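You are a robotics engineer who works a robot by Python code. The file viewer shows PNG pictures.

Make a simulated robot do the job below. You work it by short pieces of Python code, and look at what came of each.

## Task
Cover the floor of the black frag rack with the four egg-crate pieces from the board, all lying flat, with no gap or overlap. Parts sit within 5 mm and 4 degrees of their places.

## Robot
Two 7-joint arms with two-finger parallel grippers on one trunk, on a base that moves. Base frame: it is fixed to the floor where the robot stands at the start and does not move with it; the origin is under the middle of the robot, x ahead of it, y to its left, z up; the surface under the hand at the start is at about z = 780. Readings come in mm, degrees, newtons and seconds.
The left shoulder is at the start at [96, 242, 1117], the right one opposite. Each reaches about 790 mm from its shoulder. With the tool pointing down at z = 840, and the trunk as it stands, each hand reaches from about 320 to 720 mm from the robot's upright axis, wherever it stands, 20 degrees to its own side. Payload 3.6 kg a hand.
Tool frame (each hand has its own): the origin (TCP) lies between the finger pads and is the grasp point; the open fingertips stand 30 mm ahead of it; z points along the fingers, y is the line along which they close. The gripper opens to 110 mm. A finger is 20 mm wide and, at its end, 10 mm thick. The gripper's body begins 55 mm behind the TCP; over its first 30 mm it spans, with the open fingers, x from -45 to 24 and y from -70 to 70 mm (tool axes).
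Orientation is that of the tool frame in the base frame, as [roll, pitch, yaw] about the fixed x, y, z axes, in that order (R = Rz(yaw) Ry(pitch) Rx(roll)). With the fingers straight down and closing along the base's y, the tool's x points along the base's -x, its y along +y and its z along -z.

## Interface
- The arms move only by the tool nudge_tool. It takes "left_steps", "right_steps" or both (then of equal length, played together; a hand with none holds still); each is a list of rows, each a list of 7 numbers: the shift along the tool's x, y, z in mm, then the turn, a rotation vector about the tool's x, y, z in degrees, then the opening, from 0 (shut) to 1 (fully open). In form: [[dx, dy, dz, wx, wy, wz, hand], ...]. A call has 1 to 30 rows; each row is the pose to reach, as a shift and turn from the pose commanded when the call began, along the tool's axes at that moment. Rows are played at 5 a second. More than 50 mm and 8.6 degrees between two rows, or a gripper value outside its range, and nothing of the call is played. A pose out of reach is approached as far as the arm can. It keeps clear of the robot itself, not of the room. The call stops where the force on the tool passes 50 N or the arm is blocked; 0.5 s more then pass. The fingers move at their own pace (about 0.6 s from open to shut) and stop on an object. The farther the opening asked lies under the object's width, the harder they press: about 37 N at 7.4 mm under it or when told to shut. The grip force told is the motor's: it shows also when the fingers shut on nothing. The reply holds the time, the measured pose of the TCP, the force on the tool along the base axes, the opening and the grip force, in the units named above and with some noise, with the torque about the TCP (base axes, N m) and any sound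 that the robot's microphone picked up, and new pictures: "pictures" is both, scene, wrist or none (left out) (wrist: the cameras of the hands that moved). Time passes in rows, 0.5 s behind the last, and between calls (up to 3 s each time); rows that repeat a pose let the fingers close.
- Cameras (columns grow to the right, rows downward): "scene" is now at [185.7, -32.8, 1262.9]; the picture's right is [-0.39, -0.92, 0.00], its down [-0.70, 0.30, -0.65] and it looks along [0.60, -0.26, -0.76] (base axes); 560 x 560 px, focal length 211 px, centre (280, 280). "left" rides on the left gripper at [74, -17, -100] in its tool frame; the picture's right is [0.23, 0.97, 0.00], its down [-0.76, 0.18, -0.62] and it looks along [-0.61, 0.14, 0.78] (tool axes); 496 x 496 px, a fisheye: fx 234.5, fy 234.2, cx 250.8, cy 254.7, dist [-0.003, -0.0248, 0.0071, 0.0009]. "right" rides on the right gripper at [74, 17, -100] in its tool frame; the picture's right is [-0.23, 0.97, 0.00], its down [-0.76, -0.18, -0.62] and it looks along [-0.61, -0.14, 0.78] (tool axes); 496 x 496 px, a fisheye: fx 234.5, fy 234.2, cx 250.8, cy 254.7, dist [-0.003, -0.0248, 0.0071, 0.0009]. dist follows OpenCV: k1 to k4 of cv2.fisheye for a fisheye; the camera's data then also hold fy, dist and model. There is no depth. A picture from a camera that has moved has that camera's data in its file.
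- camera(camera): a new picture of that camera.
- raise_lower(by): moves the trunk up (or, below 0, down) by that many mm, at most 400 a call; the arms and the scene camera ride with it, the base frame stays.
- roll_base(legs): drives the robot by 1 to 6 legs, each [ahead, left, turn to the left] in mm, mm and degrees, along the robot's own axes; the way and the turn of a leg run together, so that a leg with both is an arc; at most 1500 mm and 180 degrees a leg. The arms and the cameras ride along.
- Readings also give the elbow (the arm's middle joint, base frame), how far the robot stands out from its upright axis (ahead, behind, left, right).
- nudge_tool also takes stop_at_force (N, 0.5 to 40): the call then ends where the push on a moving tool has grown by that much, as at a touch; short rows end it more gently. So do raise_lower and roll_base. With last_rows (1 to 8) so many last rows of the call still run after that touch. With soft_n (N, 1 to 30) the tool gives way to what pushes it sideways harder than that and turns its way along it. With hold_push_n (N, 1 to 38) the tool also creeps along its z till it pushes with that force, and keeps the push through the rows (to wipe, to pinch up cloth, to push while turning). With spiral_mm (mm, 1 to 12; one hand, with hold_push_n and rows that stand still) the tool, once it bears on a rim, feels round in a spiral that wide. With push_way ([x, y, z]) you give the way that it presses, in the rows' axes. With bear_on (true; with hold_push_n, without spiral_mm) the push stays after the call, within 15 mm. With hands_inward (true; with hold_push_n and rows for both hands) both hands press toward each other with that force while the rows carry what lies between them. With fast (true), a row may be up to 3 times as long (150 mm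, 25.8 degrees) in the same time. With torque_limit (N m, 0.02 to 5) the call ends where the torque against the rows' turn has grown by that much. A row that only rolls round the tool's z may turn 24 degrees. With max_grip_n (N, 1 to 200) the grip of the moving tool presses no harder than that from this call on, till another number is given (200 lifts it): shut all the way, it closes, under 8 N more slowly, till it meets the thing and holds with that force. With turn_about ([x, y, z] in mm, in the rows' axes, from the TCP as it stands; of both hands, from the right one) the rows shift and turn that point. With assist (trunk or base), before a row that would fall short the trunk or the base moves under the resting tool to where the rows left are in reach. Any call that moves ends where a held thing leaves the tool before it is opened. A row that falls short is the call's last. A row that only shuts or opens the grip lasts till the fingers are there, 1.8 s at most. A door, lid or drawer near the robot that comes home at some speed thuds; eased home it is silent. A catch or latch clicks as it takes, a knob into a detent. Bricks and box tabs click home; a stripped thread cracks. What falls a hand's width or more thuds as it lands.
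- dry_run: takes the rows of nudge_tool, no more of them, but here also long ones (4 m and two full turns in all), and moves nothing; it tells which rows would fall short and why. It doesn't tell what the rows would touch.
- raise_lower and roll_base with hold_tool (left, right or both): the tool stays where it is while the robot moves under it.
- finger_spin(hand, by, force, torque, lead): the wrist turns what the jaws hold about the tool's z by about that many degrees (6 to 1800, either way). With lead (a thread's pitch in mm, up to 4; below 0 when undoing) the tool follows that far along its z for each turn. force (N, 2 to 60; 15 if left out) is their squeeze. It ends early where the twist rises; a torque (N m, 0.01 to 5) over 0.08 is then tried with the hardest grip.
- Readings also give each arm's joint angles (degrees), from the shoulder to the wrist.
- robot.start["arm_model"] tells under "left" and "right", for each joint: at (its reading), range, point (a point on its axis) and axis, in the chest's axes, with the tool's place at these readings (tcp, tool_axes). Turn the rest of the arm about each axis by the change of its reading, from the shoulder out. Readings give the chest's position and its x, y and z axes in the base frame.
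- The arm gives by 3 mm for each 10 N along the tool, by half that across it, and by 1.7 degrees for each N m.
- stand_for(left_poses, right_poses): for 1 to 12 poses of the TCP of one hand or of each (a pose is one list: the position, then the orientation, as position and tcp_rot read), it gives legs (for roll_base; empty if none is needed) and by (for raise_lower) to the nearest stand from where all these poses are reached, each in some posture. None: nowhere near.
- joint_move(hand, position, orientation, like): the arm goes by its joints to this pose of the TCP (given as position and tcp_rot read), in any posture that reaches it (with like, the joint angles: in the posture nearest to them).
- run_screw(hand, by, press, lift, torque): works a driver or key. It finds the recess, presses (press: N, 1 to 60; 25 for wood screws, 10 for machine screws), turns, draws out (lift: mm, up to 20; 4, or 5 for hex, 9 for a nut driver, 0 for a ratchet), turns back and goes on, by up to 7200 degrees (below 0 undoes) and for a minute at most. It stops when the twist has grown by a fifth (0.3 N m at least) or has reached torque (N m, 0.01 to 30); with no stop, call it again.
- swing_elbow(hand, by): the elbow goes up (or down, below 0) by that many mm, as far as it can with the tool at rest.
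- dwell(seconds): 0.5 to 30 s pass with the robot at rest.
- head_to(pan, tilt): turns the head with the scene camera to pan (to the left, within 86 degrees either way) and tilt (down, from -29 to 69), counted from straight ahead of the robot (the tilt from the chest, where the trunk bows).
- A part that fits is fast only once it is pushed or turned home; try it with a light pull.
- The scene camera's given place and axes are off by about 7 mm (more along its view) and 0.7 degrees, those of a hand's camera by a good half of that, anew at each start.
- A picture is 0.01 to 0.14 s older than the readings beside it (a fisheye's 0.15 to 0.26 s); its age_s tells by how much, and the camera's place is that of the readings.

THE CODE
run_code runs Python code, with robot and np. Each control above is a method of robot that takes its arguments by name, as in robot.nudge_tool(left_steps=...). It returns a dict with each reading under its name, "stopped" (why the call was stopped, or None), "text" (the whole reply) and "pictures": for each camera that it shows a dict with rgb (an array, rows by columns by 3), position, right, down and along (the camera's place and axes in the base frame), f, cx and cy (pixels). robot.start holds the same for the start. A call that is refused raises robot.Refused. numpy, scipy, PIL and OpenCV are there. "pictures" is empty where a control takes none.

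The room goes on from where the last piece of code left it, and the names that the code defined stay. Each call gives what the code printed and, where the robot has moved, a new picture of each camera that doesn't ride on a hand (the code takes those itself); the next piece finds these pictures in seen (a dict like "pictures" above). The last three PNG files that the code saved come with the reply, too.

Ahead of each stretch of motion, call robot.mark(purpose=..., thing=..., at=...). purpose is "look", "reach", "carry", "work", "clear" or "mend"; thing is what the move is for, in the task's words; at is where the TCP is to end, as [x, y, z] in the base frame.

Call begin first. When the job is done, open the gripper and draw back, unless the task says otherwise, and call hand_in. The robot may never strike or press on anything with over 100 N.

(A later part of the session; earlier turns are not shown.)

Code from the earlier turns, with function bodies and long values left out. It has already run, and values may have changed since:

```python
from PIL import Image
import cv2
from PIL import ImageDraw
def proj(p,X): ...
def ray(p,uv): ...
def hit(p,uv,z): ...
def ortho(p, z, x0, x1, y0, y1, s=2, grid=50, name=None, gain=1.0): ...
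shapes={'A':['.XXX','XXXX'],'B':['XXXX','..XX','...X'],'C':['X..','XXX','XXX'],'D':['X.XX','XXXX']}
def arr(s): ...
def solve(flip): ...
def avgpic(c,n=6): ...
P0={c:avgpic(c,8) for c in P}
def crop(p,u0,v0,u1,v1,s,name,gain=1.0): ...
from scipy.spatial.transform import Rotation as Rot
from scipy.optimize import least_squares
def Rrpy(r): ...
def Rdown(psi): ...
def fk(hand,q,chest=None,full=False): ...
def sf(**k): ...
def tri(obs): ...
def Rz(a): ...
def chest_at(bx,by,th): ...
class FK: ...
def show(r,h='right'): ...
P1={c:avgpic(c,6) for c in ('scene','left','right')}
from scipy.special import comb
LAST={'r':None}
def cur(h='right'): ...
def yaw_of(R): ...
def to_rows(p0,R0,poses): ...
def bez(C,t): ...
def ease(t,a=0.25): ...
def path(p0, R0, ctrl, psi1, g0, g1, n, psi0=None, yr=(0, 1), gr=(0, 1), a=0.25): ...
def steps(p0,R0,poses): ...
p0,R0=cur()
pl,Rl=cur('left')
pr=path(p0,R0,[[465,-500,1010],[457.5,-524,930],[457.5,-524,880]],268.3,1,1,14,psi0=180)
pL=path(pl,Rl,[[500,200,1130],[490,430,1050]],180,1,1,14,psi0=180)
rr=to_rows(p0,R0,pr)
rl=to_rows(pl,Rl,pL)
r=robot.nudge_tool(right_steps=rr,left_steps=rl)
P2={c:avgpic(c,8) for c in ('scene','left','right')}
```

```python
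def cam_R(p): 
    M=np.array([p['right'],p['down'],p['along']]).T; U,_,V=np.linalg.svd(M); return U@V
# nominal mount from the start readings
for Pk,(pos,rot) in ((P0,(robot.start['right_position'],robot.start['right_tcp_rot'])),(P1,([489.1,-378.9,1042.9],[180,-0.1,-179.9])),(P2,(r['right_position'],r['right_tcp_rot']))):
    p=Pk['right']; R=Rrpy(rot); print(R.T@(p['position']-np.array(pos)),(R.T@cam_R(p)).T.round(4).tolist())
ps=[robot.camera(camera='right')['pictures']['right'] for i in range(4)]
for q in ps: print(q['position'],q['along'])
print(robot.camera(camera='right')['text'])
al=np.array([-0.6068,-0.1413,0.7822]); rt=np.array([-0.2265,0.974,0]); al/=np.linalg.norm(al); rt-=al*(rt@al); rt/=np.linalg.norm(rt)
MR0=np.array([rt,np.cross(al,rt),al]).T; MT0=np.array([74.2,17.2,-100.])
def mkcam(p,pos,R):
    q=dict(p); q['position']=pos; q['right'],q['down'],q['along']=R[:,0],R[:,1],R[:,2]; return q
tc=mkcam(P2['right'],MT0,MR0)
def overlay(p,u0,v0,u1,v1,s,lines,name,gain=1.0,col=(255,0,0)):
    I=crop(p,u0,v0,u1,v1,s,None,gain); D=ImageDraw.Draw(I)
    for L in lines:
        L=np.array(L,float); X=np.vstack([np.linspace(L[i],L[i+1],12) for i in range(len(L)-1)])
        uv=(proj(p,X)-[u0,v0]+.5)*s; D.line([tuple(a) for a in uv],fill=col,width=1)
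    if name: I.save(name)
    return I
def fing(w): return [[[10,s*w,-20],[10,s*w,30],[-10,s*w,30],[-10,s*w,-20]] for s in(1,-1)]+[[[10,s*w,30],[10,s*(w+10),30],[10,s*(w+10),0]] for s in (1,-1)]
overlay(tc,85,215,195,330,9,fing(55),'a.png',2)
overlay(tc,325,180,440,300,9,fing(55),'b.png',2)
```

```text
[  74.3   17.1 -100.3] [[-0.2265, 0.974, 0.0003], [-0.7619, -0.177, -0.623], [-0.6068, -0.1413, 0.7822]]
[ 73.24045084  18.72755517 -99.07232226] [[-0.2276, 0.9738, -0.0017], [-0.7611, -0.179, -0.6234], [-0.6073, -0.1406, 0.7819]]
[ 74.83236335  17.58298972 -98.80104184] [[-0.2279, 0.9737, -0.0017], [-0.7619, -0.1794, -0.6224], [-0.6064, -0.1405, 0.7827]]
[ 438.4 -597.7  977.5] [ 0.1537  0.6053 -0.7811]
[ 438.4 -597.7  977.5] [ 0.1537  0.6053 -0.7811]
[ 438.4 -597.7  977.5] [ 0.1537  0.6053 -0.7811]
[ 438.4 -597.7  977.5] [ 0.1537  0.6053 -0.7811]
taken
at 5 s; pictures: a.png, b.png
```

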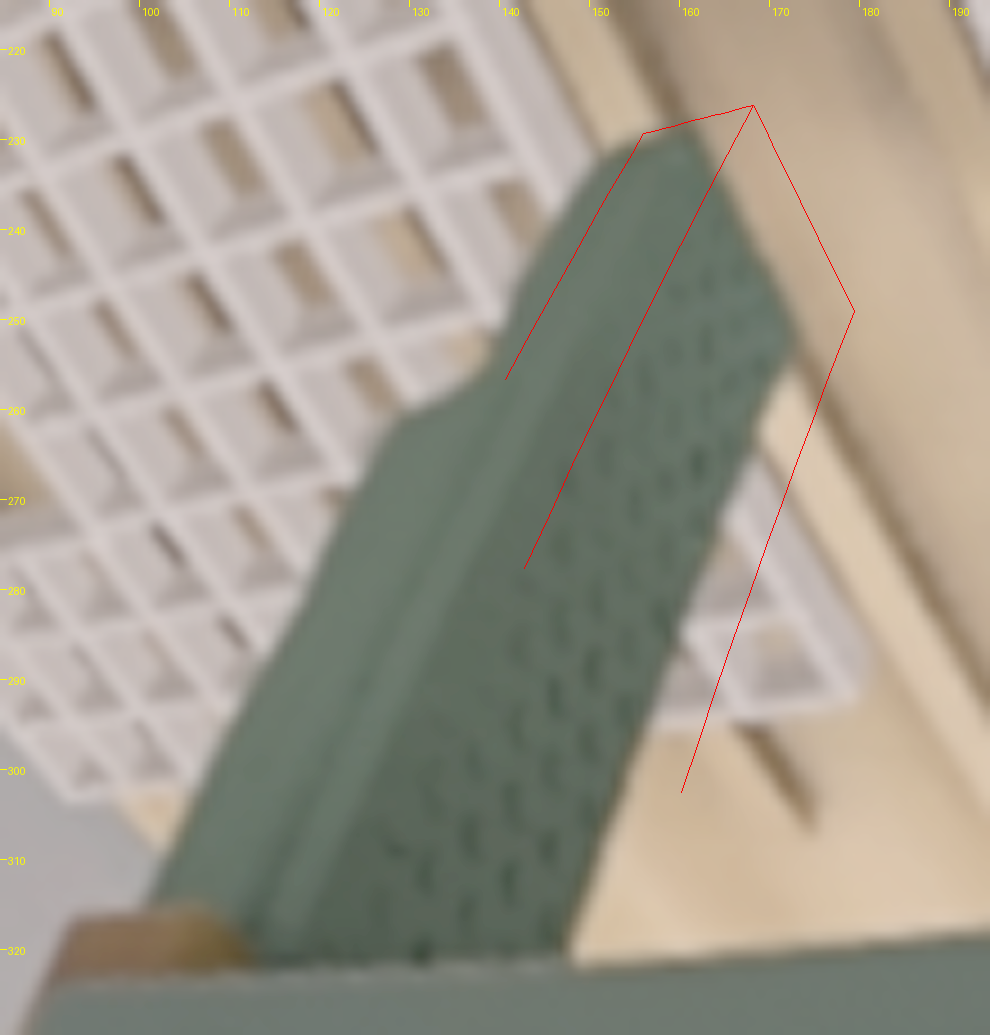

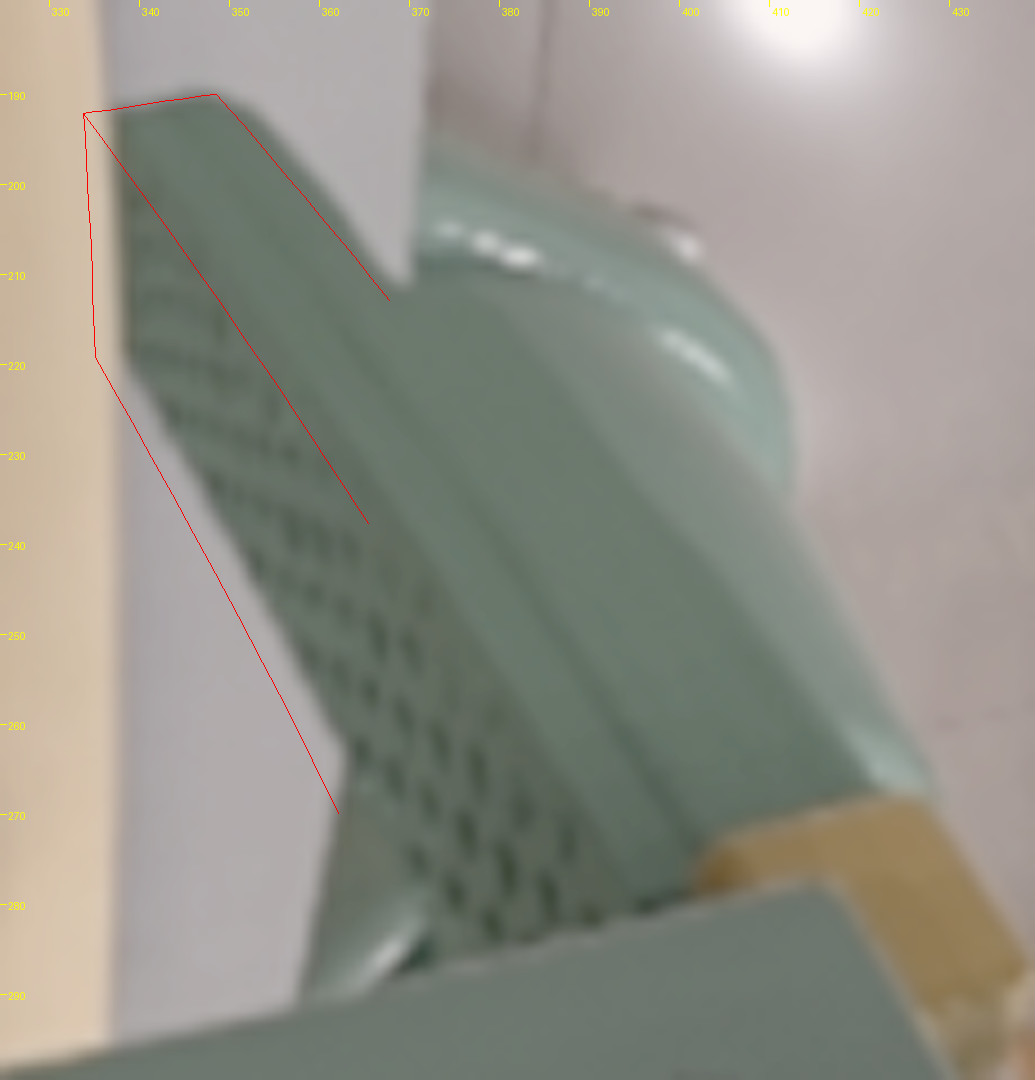

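```python
from scipy.ndimage import map_coordinates, gaussian_filter
import time
CELL=50.
def rays_cam(p,U,V):
    if p.get('model')=='fisheye':
        a=(U-p['cx'])/p['f']; b=(V-p['cy'])/p['fy']; td=np.maximum(np.hypot(a,b),1e-9); k=p['dist']; th=td.copy()
        for i in range(8):
            th-=(th*(1+k[0]*th**2+k[1]*th**4+k[2]*th**6+k[3]*th**8)-td)/(1+3*k[0]*th**2+5*k[1]*th**4+7*k[2]*th**6+9*k[3]*th**8)
        return np.stack([a/td*np.sin(th),b/td*np.sin(th),np.cos(th)],-1)
    d=np.stack([(U-p['cx'])/p['f'],(V-p['cy'])/p['f'],np.ones_like(U)],-1); return d/np.linalg.norm(d,axis=-1,keepdims=True)
class Piece:
    # local frame: origin at bounding box centre, on the top face; x up the rows, y to the left
    def __init__(s,a):
        s.a=a; s.h,s.w=a.shape; s.segs=[]
        A=np.pad(a,1)
        for i in range(s.h):
            for j in range(s.w):
                if not a[i,j]: continue
                x1=(s.h/2-i)*CELL; x0=x1-CELL; y1=(s.w/2-j)*CELL; y0=y1-CELL
                if not A[i,j+1]: s.segs.append((x1,x1,y0,y1))
                if not A[i+2,j+1]: s.segs.append((x0,x0,y0,y1))
                if not A[i+1,j]: s.segs.append((x0,x1,y1,y1))
                if not A[i+1,j+2]: s.segs.append((x0,x1,y0,y0))
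        g=np.arange(-150,150.01,0.5); X,Y=np.meshgrid(g,g,indexing='ij')
        d=np.min([np.maximum(np.maximum(x0-X,X-x1),np.maximum(y0-Y,Y-y1)) for x0,x1,y0,y1 in s.segs],0)
        I=np.floor(s.h/2-X/CELL).astype(int); J=np.floor(s.w/2-Y/CELL).astype(int)
        ins=A[np.clip(I+1,0,s.h+1),np.clip(J+1,0,s.w+1)]
        s.D=np.where(ins,-d,d)
    def dout(s,x,y): return map_coordinates(s.D,[(x+150)*2,(y+150)*2],order=1,mode='nearest')
    def sdf(s,x,y,c,w):
        d=s.dout(x,y)+c; P=CELL/3
        fx=np.abs((x+s.h*CELL/2+P/2)%P-P/2); fy=np.abs((y+s.w*CELL/2+P/2)%P-P/2)
        return np.maximum(d,np.minimum(np.minimum(fx,fy)-w/2,-d-w))
    def outline(s,z=0): return [[[x0,y0,z],[x1,y1,z]] for x0,x1,y0,y1 in s.segs]
PC={k:Piece(arr(v)) for k,v in shapes.items()}
def fingermask(p):
    im=cv2.GaussianBlur(p['rgb'].astype(np.float32),(0,0),0.8)
    m=(im[...,1]>im[...,0]*1.10)&(im[...,1]>im[...,2]*1.0)|(im.max(-1)<8)
    m=cv2.morphologyEx(m.astype(np.uint8),cv2.MORPH_OPEN,np.ones((3,3)))
    return cv2.dilate(m,np.ones((7,7)))>0
class View:
    def __init__(s,p,k,Rp,tp,margin=5,chan='wood',extra=None):
        s.p=p; s.pc=PC[k]; s.k=k
        pts=np.array(s.pc.outline()).reshape(-1,3); pts=np.vstack([pts,pts-[0,0,10]])@Rp.T+tp
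        uv=proj(p,pts); N=p['rgb'].shape[0]
        u0,v0=np.clip(uv.min(0).astype(int)-14,0,N); u1,v1=np.clip(uv.max(0).astype(int)+15,0,N); s.box=(u0,v0,u1,v1)
        U,V=np.meshgrid(np.arange(u0,u1,dtype=float),np.arange(v0,v1,dtype=float)); s.dc=rays_cam(p,U,V)
        im=p['rgb'][v0:v1,u0:u1].astype(float); s.im=im
        o=Rp.T@(p['position']-tp); d=s.dc@(Rp.T@cam_R(p)).T; dz=np.minimum(d[...,2],-0.05)
        a=o+d*(-o[2]/dz)[...,None]; b=o+d*((-9-o[2])/dz)[...,None]
        da=s.pc.dout(a[...,0],a[...,1]); db=s.pc.dout(b[...,0],b[...,1])
        s.m=(np.minimum(da,db)<margin)&~fingermask(p)[v0:v1,u0:u1]&(cv2.dilate((im.min(-1)>235).astype(np.uint8),np.ones((7,7)))==0)
        if p.get('model')=='fisheye': s.m&=np.hypot(U-p['cx'],V-p['cy'])<244
        if extra is not None: s.m&=~extra[v0:v1,u0:u1]
        gx=np.gradient(a[...,0]); gy=np.gradient(a[...,1]); s.fp=0.5*(np.hypot(*gx)+np.hypot(*gy))
        if chan=='wood':
            ring=s.m&(np.minimum(da,db)>2.5); k2=np.median(im[ring][:,2]/im[ring][:,0]); s.W=im[...,2]-k2*im[...,0]
        else: s.W=im.mean(-1)
        s.un=(U-U.mean())/100; s.vn=(V-V.mean())/100
    def render(s,Rpc,o,th,c,w):
        d=s.dc@Rpc.T; dz=np.minimum(d[...,2],-0.05); sx=d[...,0]/dz; sy=d[...,1]/dz
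        mn=None
        for z in np.linspace(0,-th,7):
            f=s.pc.sdf(o[0]+sx*(z-o[2]),o[1]+sy*(z-o[2]),c,w)
            if mn is None: top=f; mn=f
            else: mn=np.minimum(mn,f)
        cov=lambda f:np.clip(0.5-f/s.fp,0,1)
        T=cov(top); return T,cov(mn)-T
    def res(s,Rpc,o,th,c,w,sig,extra=0,full=False):
        T,S=s.render(Rpc,o,th,c,w); sg=np.hypot(sig,extra)
        T=gaussian_filter(T,sg); S=gaussian_filter(S,sg)
        W=s.W if not extra else gaussian_filter(s.W*s.m,extra)/np.maximum(gaussian_filter(s.m*1.,extra),1e-3)
        one=np.ones_like(T); B=np.stack([f*g for f in (T,S,one) for g in (one,s.un,s.vn)],-1)
        co=np.linalg.lstsq(B[s.m],W[s.m],rcond=None)[0]
        if full: return B@co,W,co
        return (B[s.m]@co-W[s.m])/W[s.m].std()
def lm(f,x,steps,it=8,verbose=False):
    x=np.array(x,float); steps=np.array(steps,float); r0=f(x); lam=1e-3
    for k in range(it):
        J=np.stack([(f(x+np.eye(len(x))[i]*steps[i])-r0) for i in range(len(x))],1)
        wt=1/(1+(r0/(2.5*r0.std()))**2); H=(J*wt[:,None]).T@J; g=(J*wt[:,None]).T@r0; ok=False
        for t in range(6):
            dx=-np.linalg.solve(H+lam*np.diag(np.diag(H))+1e-9*np.eye(len(x)),g)*steps; r1=f(x+dx)
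            if (wt*r1**2).sum()<(wt*r0**2).sum(): x=x+dx; r0=r1; lam/=3; ok=True; break
            lam*=8
        if not ok or np.abs(dx/steps).max()<0.1: break
    return x,np.sqrt((r0**2).mean())
def poseR(x): return Rot.from_euler('xyz',[x[4],x[5],x[3]],degrees=True).as_matrix()
def fit1(p,k,x0,shape=(9,0.5,2.4,1.0),free=(0,1,2,3,4,5),chan='wood',coarse=(3,1.5),extra=None,margin=5):
    x=np.r_[x0,shape].astype(float); st=np.array([.1,.1,.1,.05,.1,.1,.2,.05,.05,.05]); Rc=cam_R(p)
    for ex in (*coarse,0):
        v=View(p,k,poseR(x),x[:3],chan=chan,extra=extra,margin=margin); fr=[i for i in free if (ex==0 or i<4)]
        def f(y):
            z=x.copy(); z[fr]=y; R=poseR(z); return v.res(R.T@Rc,R.T@(p['position']-z[:3]),*z[6:],extra=ex)
        y,e=lm(f,x[fr],st[fr]); x[fr]=y
    R=poseR(x); v.out=v.res(R.T@Rc,R.T@(p['position']-x[:3]),*x[6:],full=True)
    return x,e,v
t=time.time()
x,e,v=fit1(P2['right'],'D',[459.5,-508,810,-1.5,0,0],free=range(10)); print(x.round(2),e,time.time()-t)
def vis(v,name,s=3):
    M,W,co=v.out; lo,hi=np.percentile(W[v.m],[1,99]); n=lambda a:np.clip((a-lo)/(hi-lo),0,1)*255*v.m
    Image.fromarray(cv2.resize(np.hstack([n(W),n(M),n(W-M+(lo+hi)/2)]).astype(np.uint8),None,fx=s,fy=s,interpolation=cv2.INTER_CUBIC)).save(name)
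vis(v,'a.png',2.5)
```

```text
[ 4.5867e+02 -5.0742e+02  8.0975e+02 -1.3500e+00 -1.0000e-01  2.4000e-01
  9.4300e+00  3.5000e-01  2.8300e+00  9.1000e-01] 0.16724251972660173 7.04528284072876
at 5 s; pictures: a.png
```

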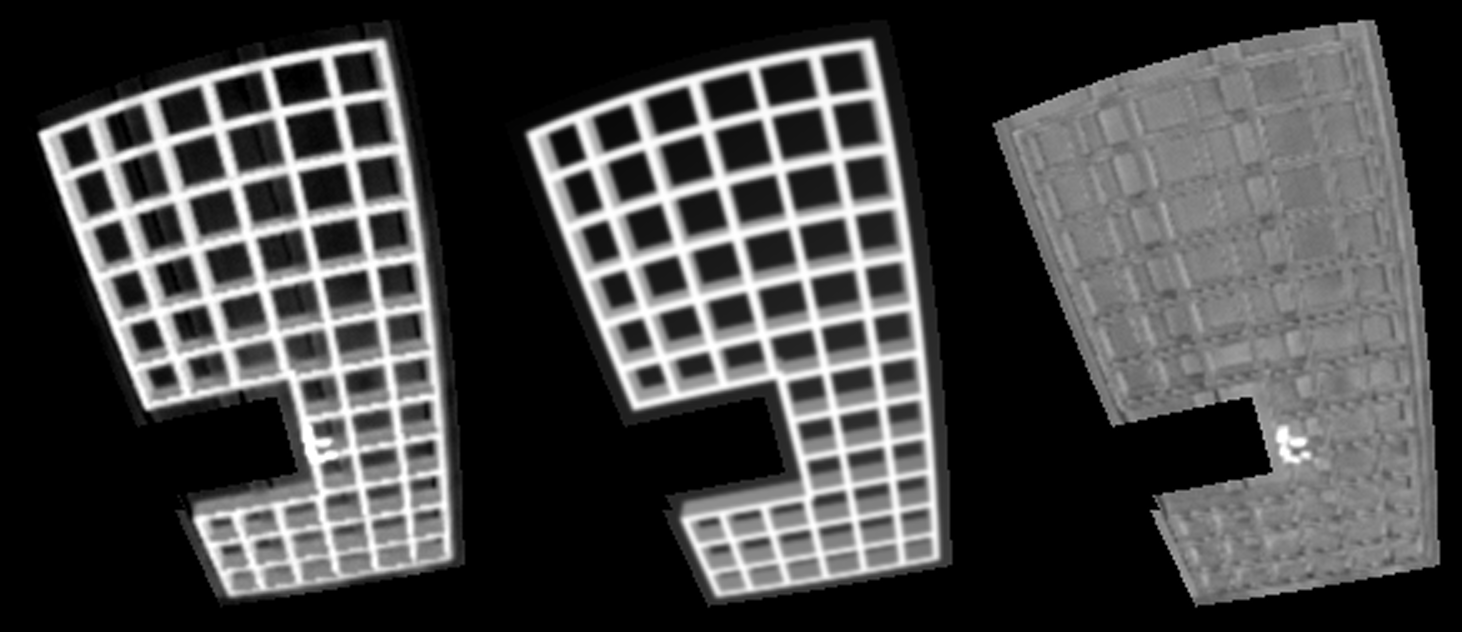

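```python
def measure(p,k,x0,sig=0.9,chan='wood',coarse=(2,1.0),extra=None,margin=5,free=(0,1,2,3,4,5,8,9),shape=None):
    x,e,v=fit1(p,k,x0,shape=shape or (9.4,0.35,2.8,sig),free=free,chan=chan,coarse=coarse,extra=extra,margin=margin)
    Rc=cam_R(p); R=poseR(x); Rcp=Rc.T@R; tcp=Rc.T@(x[:3]-p['position'])   # piece in camera
    def f(d):
        R2=Rcp@Rot.from_rotvec(np.radians(d[3:])).as_matrix(); t2=tcp+Rcp@d[:3]
        return v.res(R2.T,-R2.T@t2,*x[6:])
    J=np.stack([(f(np.eye(6)[i]*.1)-f(-np.eye(6)[i]*.1))/.2 for i in range(6)],1)
    C=np.linalg.inv(J.T@J/e**2/20)+np.diag([.1,.1,.1,.03,.03,.03])**2
    return dict(k=k,Rc=Rc,tc=np.array(p['position']),R=Rcp,t=tcp,L=np.linalg.cholesky(np.linalg.inv(C)).T,x=x,e=e,n=int(v.m.sum()),v=v)
init={'D':[458,-502,810,-1.5,0,0],'B':[482,-232,810,-2,0,0],'A':[648,-239,810,-2,0,0],'C':[632,-508,810,-2,0,0]}
OBS=[]
t=time.time()
for nm,Pk,c,ks in (('0',P0,'right','DCB'),('1',P1,'right','DCBA'),('2',P2,'right','DC'),('0',P0,'left','DB'),('1',P1,'left','BA'),('0',P0,'scene','DB'),('2',P2,'scene','BAD')):
    for k in ks:
        x0=np.array(init[k],float)
        if nm=='2' and c=='right': x0[:2]+=[1,-5]
        m=measure(Pk[c],k,x0,sig=0.9 if c=='right' else 0.6); m['cam']=c; m['nm']=nm; OBS.append(m)
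        print(nm,c,k,m['x'].round(2).tolist(),round(m['e'],2),m['n'],round(time.time()-t))
```

```text
0 right D [454.93, -503.27, 812.07, -2.31, 0.12, 0.12, 9.4, 0.35, 3.07, 0.97] 0.14 7309 3
0 right C [629.48, -510.35, 812.14, -2.2, 0.2, -0.27, 9.4, 0.35, 2.83, 0.96] 0.22 3891 5
0 right B [480.44, -234.35, 812.22, -2.22, -0.11, -0.12, 9.4, 0.35, 2.85, 0.96] 0.21 3898 8
1 right D [456.68, -501.88, 811.64, -2.39, 0.13, 0.17, 9.4, 0.35, 2.99, 0.86] 0.14 8273 12
1 right C [631.08, -509.1, 811.42, -2.36, 0.16, -0.51, 9.4, 0.35, 2.84, 0.88] 0.24 5024 15
1 right B [482.51, -233.14, 812.42, -2.2, 0.23, 0.57, 9.4, 0.35, 2.97, 0.92] 0.16 8660 19
1 right A [646.23, -240.02, 813.4, -2.24, 0.28, 0.21, 9.4, 0.35, 2.86, 1.01] 0.17 3707 22
2 right D [458.67, -507.42, 809.75, -1.35, -0.1, 0.24, 9.4, 0.35, 2.83, 0.91] 0.17 27682 29
2 right C [634.0, -510.82, 808.66, -1.0, 0.33, -0.19, 9.4, 0.35, 2.61, 0.78] 0.3 9222 34
0 left D [454.48, -495.5, 811.15, -2.62, 0.38, 0.12, 9.4, 0.35, 3.65, 0.57] 0.32 2374 36
0 left B [485.57, -233.85, 803.24, -2.79, 0.15, 0.02, 9.4, 0.35, 3.03, 0.71] 0.23 2837 39
1 left B [484.44, -231.67, 803.34, -2.68, 0.05, 0.24, 9.4, 0.35, 2.99, 0.64] 0.21 4260 43
1 left A [644.44, -235.51, 810.79, -2.45, 0.91, -0.02, 9.4, 0.35, 3.08, 0.75] 0.25 2006 46
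0 scene D [456.4, -498.05, 812.3, -2.35, 0.25, -0.21, 9.4, 0.35, 3.66, 0.52] 0.29 1952 48
0 scene B [484.8, -232.9, 807.66, -2.41, 0.1, 0.23, 9.4, 0.35, 3.37, 0.53] 0.25 2241 51
2 scene B [484.74, -232.66, 808.84, -2.37, 0.12, 0.14, 9.4, 0.35, 3.18, 0.53] 0.23 3001 54
2 scene A [648.61, -239.39, 808.96, -2.17, 0.45, 0.03, 9.4, 0.35, 3.02, 0.58] 0.27 1924 56
2 scene D [457.23, -498.44, 812.09, -2.54, 0.02, 0.16, 9.4, 0.35, 3.71, 0.49] 0.26 2445 58
at 5 s; pictures: none, as the robot has not moved
```

```python
ps=[robot.camera(camera='right')['pictures']['right'] for i in range(4)]
for q in ps: print(q['position'],q['along'],q['age_s'],np.abs(cv2.GaussianBlur(q['rgb'].astype(float)-P2['right']['rgb'],(0,0),1)).mean())
P2b=avgpic('right',6)
m=measure(P2b,'D',[458.6,-507.4,810,-1.4,0,0]); print(m['x'].round(2).tolist())
for i in (0,3):
    m=measure(ps[i],'D',[458.6,-507.4,810,-1.4,0,0],coarse=()); print(m['x'].round(2).tolist())
print(r['text'])
```

```text
[ 438.4 -597.7  977.5] [ 0.1537  0.6053 -0.7811] 0.174 3.8165634143064433
[ 438.4 -597.7  977.5] [ 0.1537  0.6053 -0.7811] 0.174 4.066775267175916
[ 438.4 -597.7  977.5] [ 0.1537  0.6053 -0.7811] 0.174 2.91887533058605
[ 438.4 -597.7  977.5] [ 0.1537  0.6053 -0.7811] 0.174 0.9899161600704574
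[458.67, -507.42, 809.75, -1.35, -0.1, 0.24, 9.4, 0.35, 2.83, 0.91]
[458.67, -507.42, 809.75, -1.35, -0.1, 0.24, 9.4, 0.35, 2.83, 0.91]
[458.67, -507.42, 809.75, -1.35, -0.1, 0.24, 9.4, 0.35, 2.84, 0.91]
clock: 5.3
left_position: [492.1, 432.3, 1048.3]
left_tcp_rot: [-179.9, 0.0, 180.0]
left_force: [-0.1, -0.5, -0.9]
left_wrist_torque: [-0.05, 0.02, 0.0]
left_gripper_width: 109.9
left_grasp_force: 0.1
left_joint angles: [138.6, 82.3, -103.1, 123.8, 157.2, -134.6, 93.4]
left_elbow: [270.5, 598.8, 1152.9]
right_position: [457.6, -523.0, 878.9]
right_tcp_rot: [179.8, 0.2, -91.5]
right_force: [-0.8, -0.1, 0.3]
right_wrist_torque: [-0.02, -0.01, -0.04]
right_gripper_width: 110.2
right_grasp_force: 0.1
right_joint angles: [75.2, 103.1, -77.0, 103.7, 119.5, -90.1, -60.7]
right_elbow: [176.8, -501.7, 1142.1]
left joints allow a turn about the tool's z of: [270.0, -80.0]
right joints allow a turn about the tool's z of: [240.0, -110.0]
trunk travel left (down, up): [-234.0, 529.0]
robot x, y, heading: [116.0, 54.6, -0.0]
stands out: [428.0, 305.0, 614.0, 676.0]
chest position: [192.0, 52.2, 1118.7]
chest axes: [[0.9766, 0.0015, -0.2152], [-0.0015, 1.0, 0.0], [0.2152, 0.0003, 0.9766]]
head pan, tilt: [-23.1, 49.4]
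at 5 s; pictures: none, as the robot has not moved
```

```python
r=robot.dwell(seconds=0.5); LAST['r']=r; show(r)
P3={c:avgpic(c,6) for c in ('scene','left','right')}
print(P3['right']['position'],P3['right']['along'],P3['right']['age_s'])
O3=[]
for k,x0 in (('D',[458,-506,810,-1.8,0,0]),('C',[633,-510,810,-1.8,0,0])):
    m=measure(P3['right'],k,x0); m['cam']='right'; m['nm']='3'; O3.append(m); print(m['x'].round(2).tolist(),m['e'])
```

```text
stopped: None | t 5.8 | pos [457.7, -523.0, 879.1] rot [179.7, 0.2, -91.6] F [-0.8, 0.4, -0.2] T [-0.01, -0.02, 0.0] w 110.2 g 0.0 q [75.2, 103.1, -77.0, 103.7, 119.4, -90.1, -60.6] elb [176.6, -499.8, 1141.5]
[ 438.3 -597.6  977.6] [ 0.1553  0.6047 -0.7812] 0.184
[458.64, -506.66, 810.28, -2.29, -0.1, 0.14, 9.4, 0.35, 2.83, 0.91] 0.16467174123411774
[633.97, -512.96, 809.43, -1.99, 0.36, -0.34, 9.4, 0.35, 2.62, 0.78] 0.29563213179957676
at 6 s; pictures: scene
```

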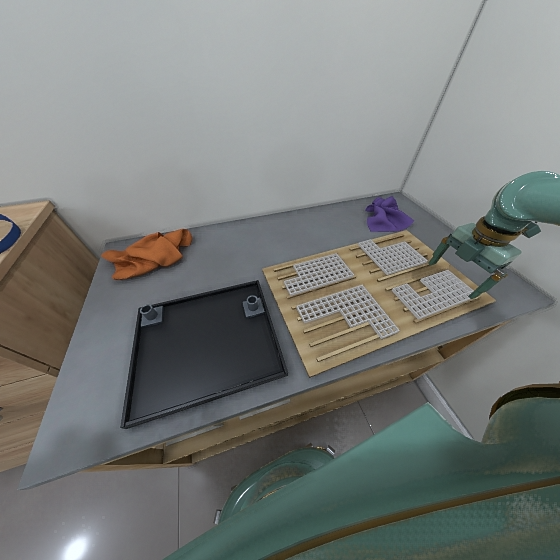

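```python
for k,x0 in (('B',[484.7,-232.7,809,-2.3,0,0]),('A',[648.6,-239.4,809,-2.3,0,0])):
    m=measure(P3['scene'],k,x0,sig=.55); m['cam']='scene'; m['nm']='3'; O3.append(m); print(m['x'].round(2).tolist(),m['e'])
ALL=[o for o in OBS if o['nm']!='2']+O3
cams=['right','left','scene']
def rv(v): return Rot.from_rotvec(np.radians(v)).as_matrix()
def graph(x,ALL):
    M={c:x[6*i:6*i+6] for i,c in enumerate(cams)}; Q={k:x[18+3*i:21+3*i] for i,k in enumerate('ABCD')}; z,sc=x[30:32]; off=x[32:35]
    out=[]
    for o in ALL:
        d=M[o['cam']]; Rc=o['Rc']@rv(d[3:]); tc=o['tc']+o['Rc']@d[:3]
        if o['nm']=='1': tc=Rz(off[2])@(tc-[116,54,0])+[116+off[0],54+off[1],0]; Rc=Rz(off[2])@Rc
        q=Q[o['k']]; Rcp=Rc.T@Rz(q[2]); t=Rc.T@(np.array([q[0],q[1],z])-tc)/(1+sc/100)
        e=np.r_[o['R'].T@(t-o['t']),np.degrees(Rot.from_matrix(o['R'].T@Rcp).as_rotvec())]
        out.append(o['L']@e*(1 if o['cam']=='right' else 0.5))
    for c in cams: out.append(M[c]/(np.array([2.5,2.5,4,.3,.3,.3])*(1.8 if c=='scene' else 1)))
    out.append([sc/2,*(off/[3,3,.3])])
    return np.concatenate(out)
x0=np.r_[np.zeros(18),*[np.array(init[k])[[0,1,3]] for k in 'ABCD'],810,0,0,0,0]
S=least_squares(graph,x0,args=(ALL,),loss='soft_l1',f_scale=2); X=S.x; sd=np.sqrt(np.diag(np.linalg.inv(S.jac.T@S.jac)))
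np.set_printoptions(suppress=True,linewidth=160)
for i,c in enumerate(cams): print(c,X[6*i:6*i+6].round(2),sd[6*i:6*i+6].round(2))
print(X[18:30].reshape(4,3).round(2),X[30:].round(2),sd[30:].round(2))
print(S.fun[:6*len(ALL)].reshape(-1,6).round(1))
print('mount shift in tool axes',MR0@X[:3])
```

```text
[484.83, -232.76, 808.71, -2.39, 0.11, 0.17, 9.4, 0.35, 3.16, 0.53] 0.2349674741123849
[647.77, -238.75, 810.04, -2.09, 0.55, 0.11, 9.4, 0.35, 3.14, 0.57] 0.266379419713513
right [ 2.   -1.26  4.57  0.05 -0.22  0.09] [0.4  1.52 1.88 0.04 0.08 0.1 ]
left [ 1.61  2.71 -3.63  0.06  0.13 -0.09] [0.92 1.87 2.23 0.15 0.13 0.13]
scene [-2.07  2.23 -1.29  0.04  0.1   0.1 ] [1.37 2.   2.05 0.12 0.13 0.12]
[[ 650.31 -239.81   -2.42]
 [ 484.71 -232.48   -2.4 ]
 [ 633.98 -511.29   -2.47]
 [ 458.02 -503.74   -2.52]] [804.45   0.9   -0.94  -1.73   0.06] [2.41 0.09 0.29 0.36 0.03]
[[ 0.8 -0.2 -1.1 -0.2 -1.4  0. ]
 [-0.2  1.5 -1.4 -0.8  1.7 -0.6]
 [ 1.  -0.4  0.5  1.4  0.2  0.3]
 [-0.3 -0.3 -0.1 -0.3 -1.8  0.4]
 [ 1.2 -0.5  0.  -1.5  2.6  0.4]
 [-0.9  0.5  1.1 -0.2 -3.3 -1.5]
 [-1.4 -0.6 -3.4 -1.6 -1.6 -0.3]
 [-3.4 -0.1 -4.1 -1.2 -0.5 -0.2]
 [-5.9  0.1  1.3 -1.7  0.4  0.9]
 [ 3.   0.2  1.3 -0.4 -0.8  0.4]
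 [ 2.6 -0.1 -2.8 -1.6 -0.2 -0.6]
 [-2.  -0.1 -2.8 -1.1  0.7 -0.1]
 [-0.8 -1.2  1.5 -1.  -0.5  0.5]
 [ 0.6  0.7  1.2  3.9 -0.7 -0.7]
 [-0.9 -1.   0.8 -1.8  4.8 -3.6]
 [ 1.   0.8  0.2 -0.9 -0.2  0.6]
 [ 1.2  0.5 -0.  -1.6 -0.2 -0.7]]
mount shift in tool axes [-2.27282549  1.52719953  4.36117057]
at 6 s; pictures: none, as the robot has not moved
```

```python
def mount(d): return MT0+MR0@d[:3], MR0@rv(d[3:])
def edge_pts(p,A,B,n=14,half=4.,polarity=0,chan=None,pct=(0.12,0.88)):
    # subpixel edge points across the projected 3D segment A-B
    im=p['rgb'].astype(float).mean(-1) if chan is None else chan
    out=[]; A=np.array(A,float); B=np.array(B,float)
    for t in np.linspace(*pct,n):
        u=proj(p,A+(B-A)*t); d=proj(p,A+(B-A)*(t+.01))-u; d/=np.linalg.norm(d); nn=np.array([-d[1],d[0]])
        s=np.arange(-half,half+.01,.1)
        pr=np.mean([map_coordinates(im,[u[1]+nn[1]*s+d[1]*k,u[0]+nn[0]*s+d[0]*k],order=3,prefilter=False) for k in(-1,0,1)],0)
        g=np.gradient(pr); g=np.abs(g) if polarity==0 else g*polarity; i=np.argmax(g)
        if 2<i<len(s)-3: out.append(u+nn*s[i])
    return np.array(out)
def line_res(p,A,B,uv):
    o=np.array(p['position']); n=np.cross(np.array(A)-o,np.array(B)-o); n/=np.linalg.norm(n)
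    return (rays_cam(p,uv[:,0],uv[:,1])@cam_R(p).T)@n*p['f']
def fedges(w,hx=10,zt=30):
    L=[]
    for s in (1,-1):
        L+=[([hx,s*w,zt],[-hx,s*w,zt]),([-hx,s*w,zt],[-hx,s*w,0]),([hx,s*(w+.5),zt],[hx,s*(w+7),zt])]
    return L
FE=[]
for Pk in (P0,P1,P3):
    tc=mkcam(Pk['right'],*mount(X[:6]))
    FE.append([edge_pts(tc,a,b,half=3.5) for a,b in fedges(56.5)])
def fres(d,w,hx):
    tc=mkcam(P3['right'],*mount(d)); return np.array([[np.median(line_res(tc,a,b,uv)) for (a,b),uv in zip(fedges(w,hx),F)] for F in FE])
print(fres(X[:6],56.5,10).round(2))
def g2(x): return np.r_[graph(x[:35],ALL),np.median(fres(x[:6],x[35],x[36]),0)/0.25,(x[36]-10)/0.3]
S=least_squares(g2,np.r_[X[:35],56.5,10],loss='soft_l1',f_scale=2); X=S.x; sd=np.sqrt(np.diag(np.linalg.inv(S.jac.T@S.jac)))
for i,c in enumerate(cams): print(c,X[6*i:6*i+6].round(2),sd[6*i:6*i+6].round(2))
print(X[18:30].reshape(4,3).round(2),X[30:].round(2),sd[30:].round(2)); print(fres(X[:6],X[35],X[36]).round(2),MR0@X[:3])
tc=mkcam(P1['right'],*mount(X[:6]))
overlay(tc,85,215,195,330,9,fing(X[35]),'a.png',2)
overlay(tc,325,180,440,300,9,fing(X[35]),'b.png',2)
```

```text
[[ 0.4  -0.65 -0.39  0.1   0.4   0.05]
 [-0.   -0.7  -0.24 -0.    0.5  -0.1 ]
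 [ 0.1  -0.65 -0.24 -0.    0.4   0.1 ]]
right [ 2.12 -0.9   4.09  0.04 -0.24  0.13] [0.18 0.17 0.44 0.03 0.05 0.06]
left [ 1.69  3.22 -3.93  0.05  0.1  -0.05] [0.9  1.41 1.21 0.15 0.11 0.1 ]
scene [-2.24  1.61 -1.59  0.04  0.12  0.14] [1.32 1.35 0.98 0.12 0.12 0.08]
[[ 650.5  -239.97   -2.47]
 [ 484.89 -232.5    -2.45]
 [ 633.93 -511.45   -2.52]
 [ 457.97 -503.75   -2.57]] [805.04   0.9   -0.89  -1.83   0.06  56.77   9.84] [0.38 0.08 0.28 0.27 0.03 0.19 0.13]
[[ 0.45 -0.17 -0.13  0.13 -0.07 -0.04]
 [ 0.05 -0.24  0.01  0.03  0.04 -0.19]
 [ 0.15 -0.16  0.01  0.03 -0.08  0.01]] [-2.27319209  1.64203431  3.76469826]
at 6 s; pictures: a.png, b.png
```

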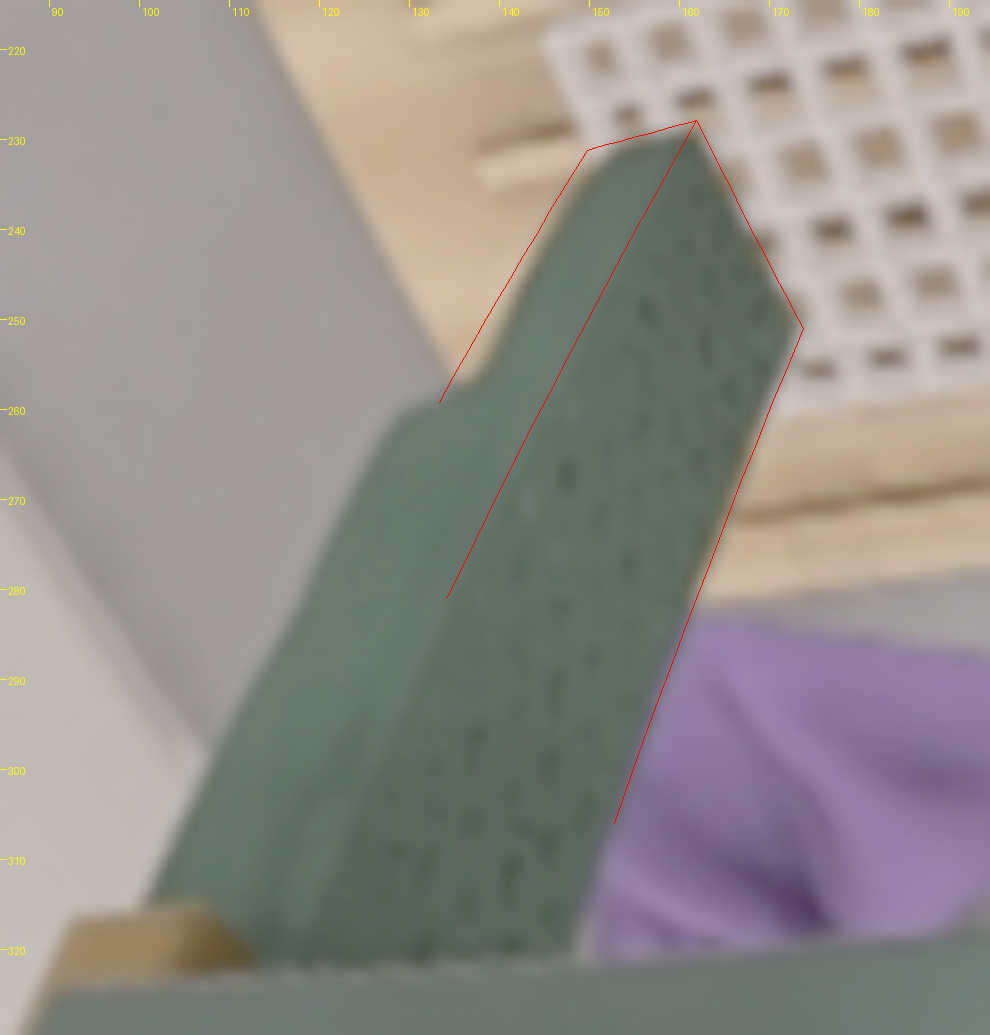

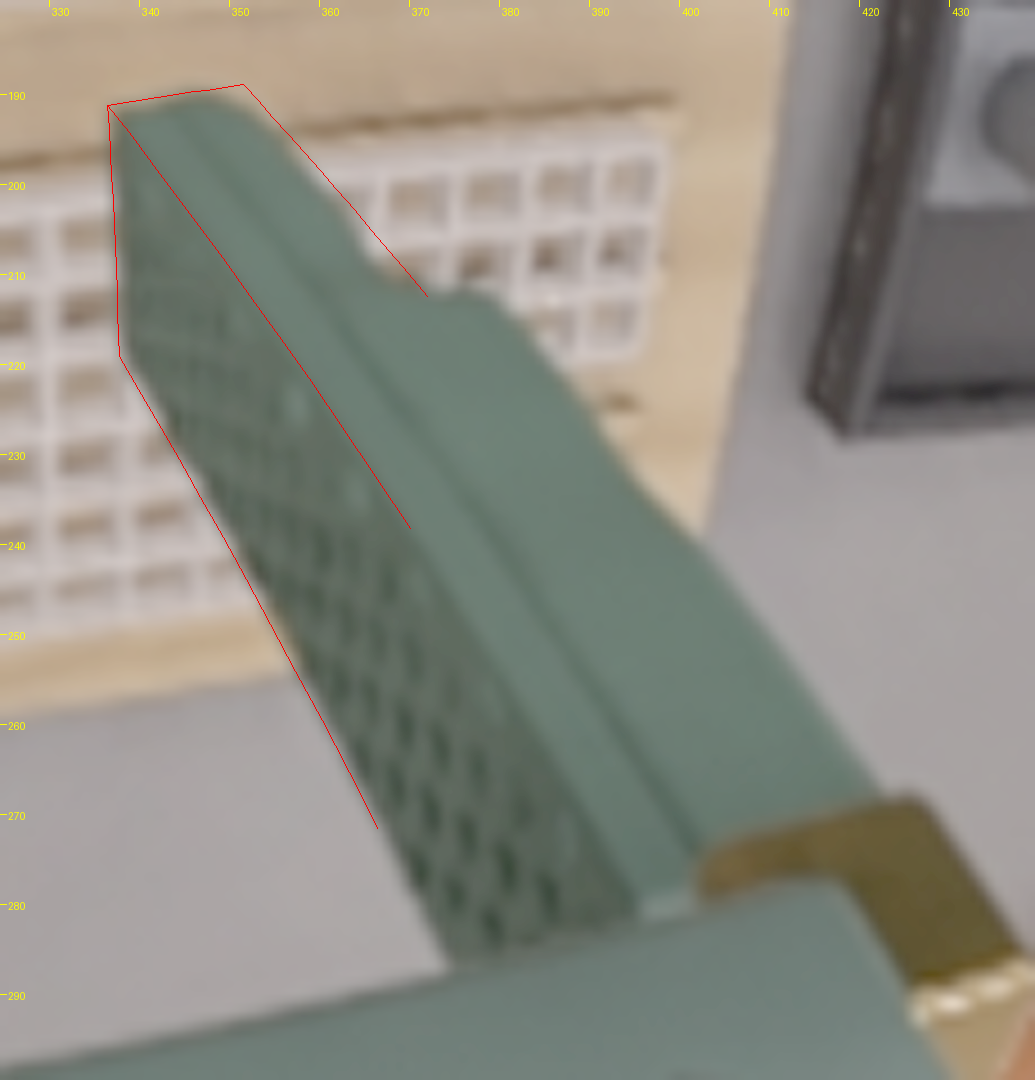

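```python
p=P3['right']; o=O3[0]; x=o['x'].copy(); v=o['v']; Rc=cam_R(p)
u0,v0,u1,v1=v.box; U,V=np.meshgrid(np.arange(u0,u1,dtype=float),np.arange(v0,v1,dtype=float)); dc0=v.dc.copy()
def f(y):
    q=dict(p); q['f']=p['f']*(1+y[10]/100); q['fy']=p['fy']*(1+y[11]/100); v.dc=rays_cam(q,U,V); R=poseR(y)
    return v.res(R.T@Rc,R.T@(p['position']-y[:3]),*y[6:10])
y,e=lm(f,np.r_[x,0,0],[.1,.1,.1,.05,.1,.1,.2,.05,.05,.05,.1,.1],it=12); print(y.round(2),e,o['e'])
v.dc=dc0
def cal(p,c): 
    d=X[6*cams.index(c):][:6]; R=cam_R(p); return mkcam(p,p['position']+R@d[:3],R@rv(d[3:]))
def tool_from_cam(p):
    R=cam_R(p)@MR0.T; return p['position']-R@MT0,R
pp,RR=tool_from_cam(P3['right']); print(pp,Rot.from_matrix(RR).as_euler('xyz',degrees=True))
pp,RR=tool_from_cam(P1['right']); print(pp,Rot.from_matrix(RR).as_euler('xyz',degrees=True))
pp,RR=tool_from_cam(P0['right']); print(pp,Rot.from_matrix(RR).as_euler('xyz',degrees=True))
ortho(cal(P3['scene'],'scene'),799,400,740,-100,290,s=3,name='a.png',gain=1.8)
ortho(cal(P3['left'],'left'),799,400,740,-100,290,s=3,name='b.png',gain=1.8)
```

```text
[ 458.53 -507.02  810.81   -2.28   -0.12    0.14    9.43    0.32    2.84    0.91   -0.46   -0.31] 0.1633407832793554 0.16467174123411774
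[ 457.19197459 -523.64730369  877.72221466] [179.72002306   0.15805605 -91.68354944]
[ 490.12583035 -377.28181559 1042.00774648] [ 179.90590261   -0.04955706 -179.9583109 ]
[ 373.09819266 -431.50322181 1042.09921317] [-179.99282521   -0.0022714  -179.99281811]
at 6 s; pictures: a.png, b.png
```

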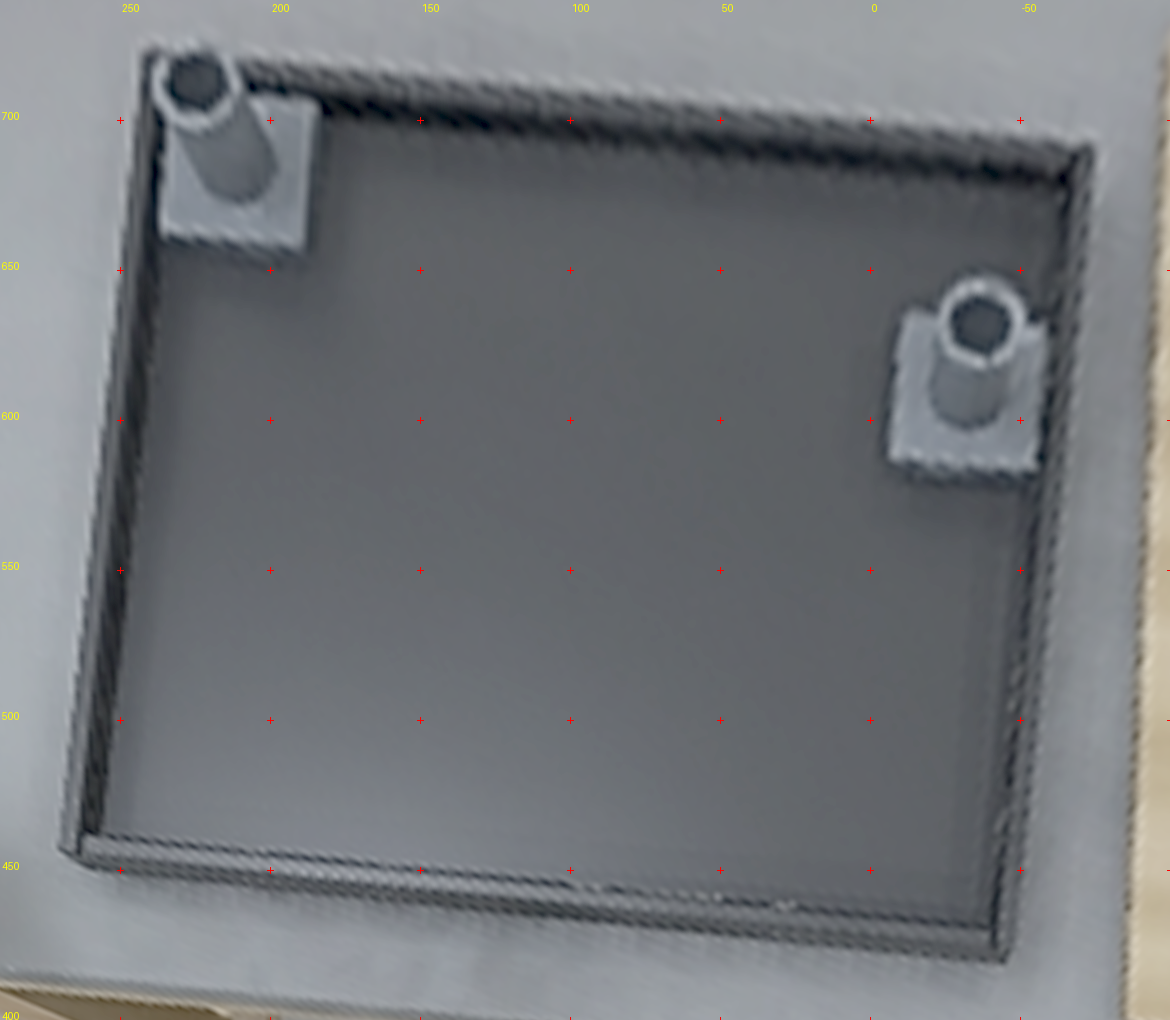

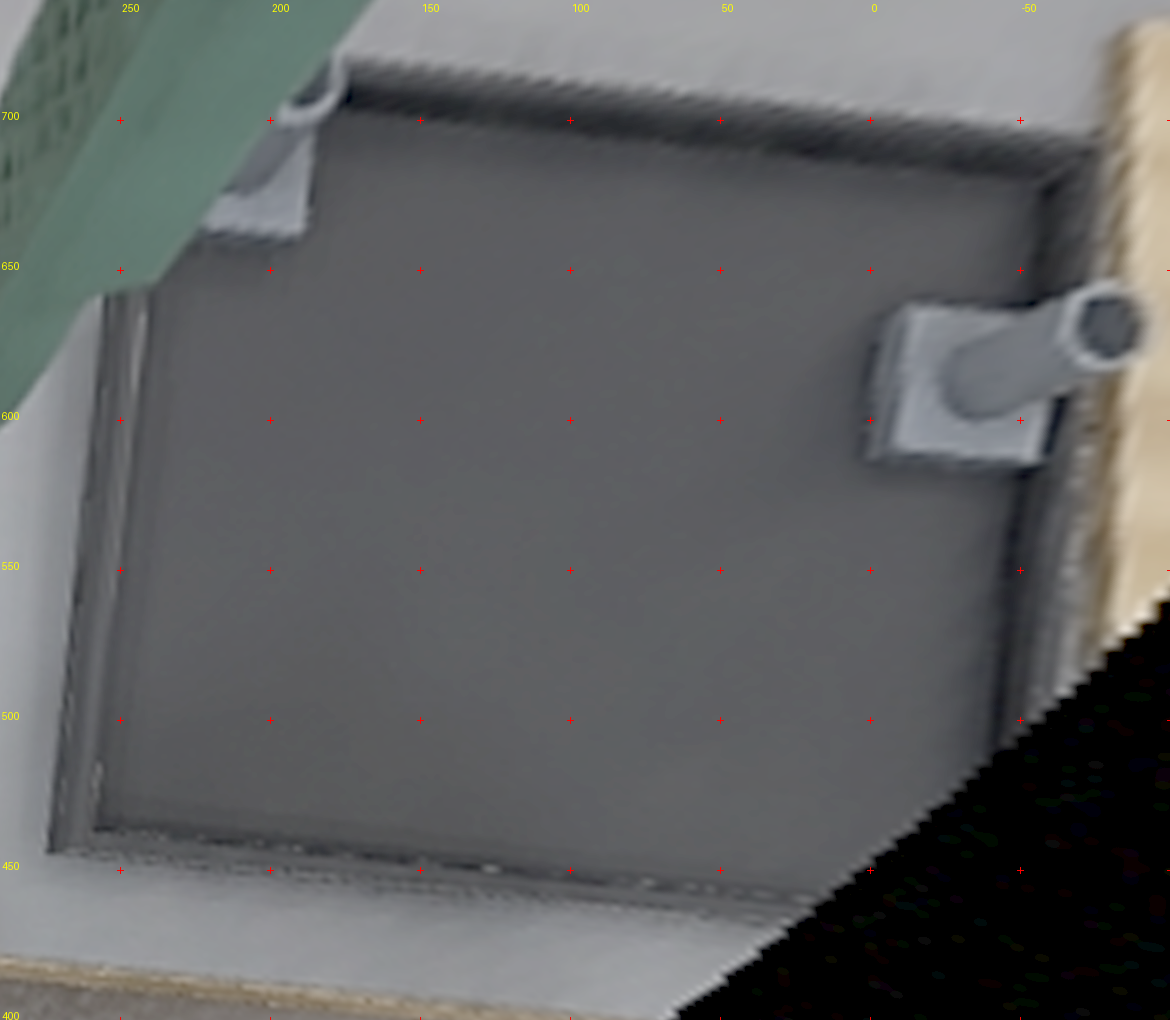

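```python
for c in cams:
    print(c,[ (Pk[c]['position']-P0[c]['position']).round(1).tolist() for Pk in (P1,P2,P3)])
    print('   ',[np.degrees(Rot.from_matrix(cam_R(Pk[c])@cam_R(P0[c]).T).as_rotvec()).round(2).tolist() for Pk in (P1,P2,P3)])
print(r['text'])
```

```text
right [[117.1, 54.0, 0.0], [139.5, -183.4, -164.6], [139.4, -183.3, -164.5]]
    [[0.1, 0.05, 0.03], [0.4, 0.1, 88.42], [0.35, 0.09, 88.31]]
left [[114.8, 54.0, -0.3], [147.0, 487.2, -79.1], [147.2, 486.8, -80.3]]
    [[-0.06, 0.18, 0.17], [-0.17, 0.07, 0.01], [-0.04, 0.11, 0.14]]
scene [[115.4, 52.7, 0.0], [115.7, 52.6, -1.7], [115.7, 52.5, -1.7]]
    [[-0.01, 0.01, 0.09], [-0.01, -0.0, 0.09], [-0.01, -0.0, 0.09]]
clock: 5.8
left_position: [492.2, 432.1, 1048.4]
left_tcp_rot: [180.0, -0.1, -179.9]
left_force: [-0.1, -0.3, -0.2]
left_mean force: [-0.22, -0.27, 0.37]
left_wrist_torque: [-0.04, 0.01, -0.01]
left_gripper_width: 109.9
left_grasp_force: 0.0
left_joint angles: [138.6, 82.2, -103.2, 123.8, 157.2, -134.7, 93.6]
left_elbow: [272.8, 600.1, 1150.6]
right_position: [457.7, -523.0, 879.1]
right_tcp_rot: [179.7, 0.2, -91.6]
right_force: [-0.8, 0.4, -0.2]
right_mean force: [-0.03, 0.04, 0.17]
right_wrist_torque: [-0.01, -0.02, 0.0]
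right_gripper_width: 110.2
right_grasp_force: 0.0
right_joint angles: [75.2, 103.1, -77.0, 103.7, 119.4, -90.1, -60.6]
right_elbow: [176.6, -499.8, 1141.5]
trunk travel left (down, up): [-234.0, 529.0]
robot x, y, heading: [116.0, 54.6, -0.0]
stands out: [429.0, 305.0, 614.0, 676.0]
chest position: [192.0, 52.2, 1118.7]
chest axes: [[0.9766, 0.0016, -0.2152], [-0.0016, 1.0, 0.0001], [0.2152, 0.0003, 0.9766]]
head pan, tilt: [-23.1, 49.4]
at 6 s; pictures: none, as the robot has not moved
```

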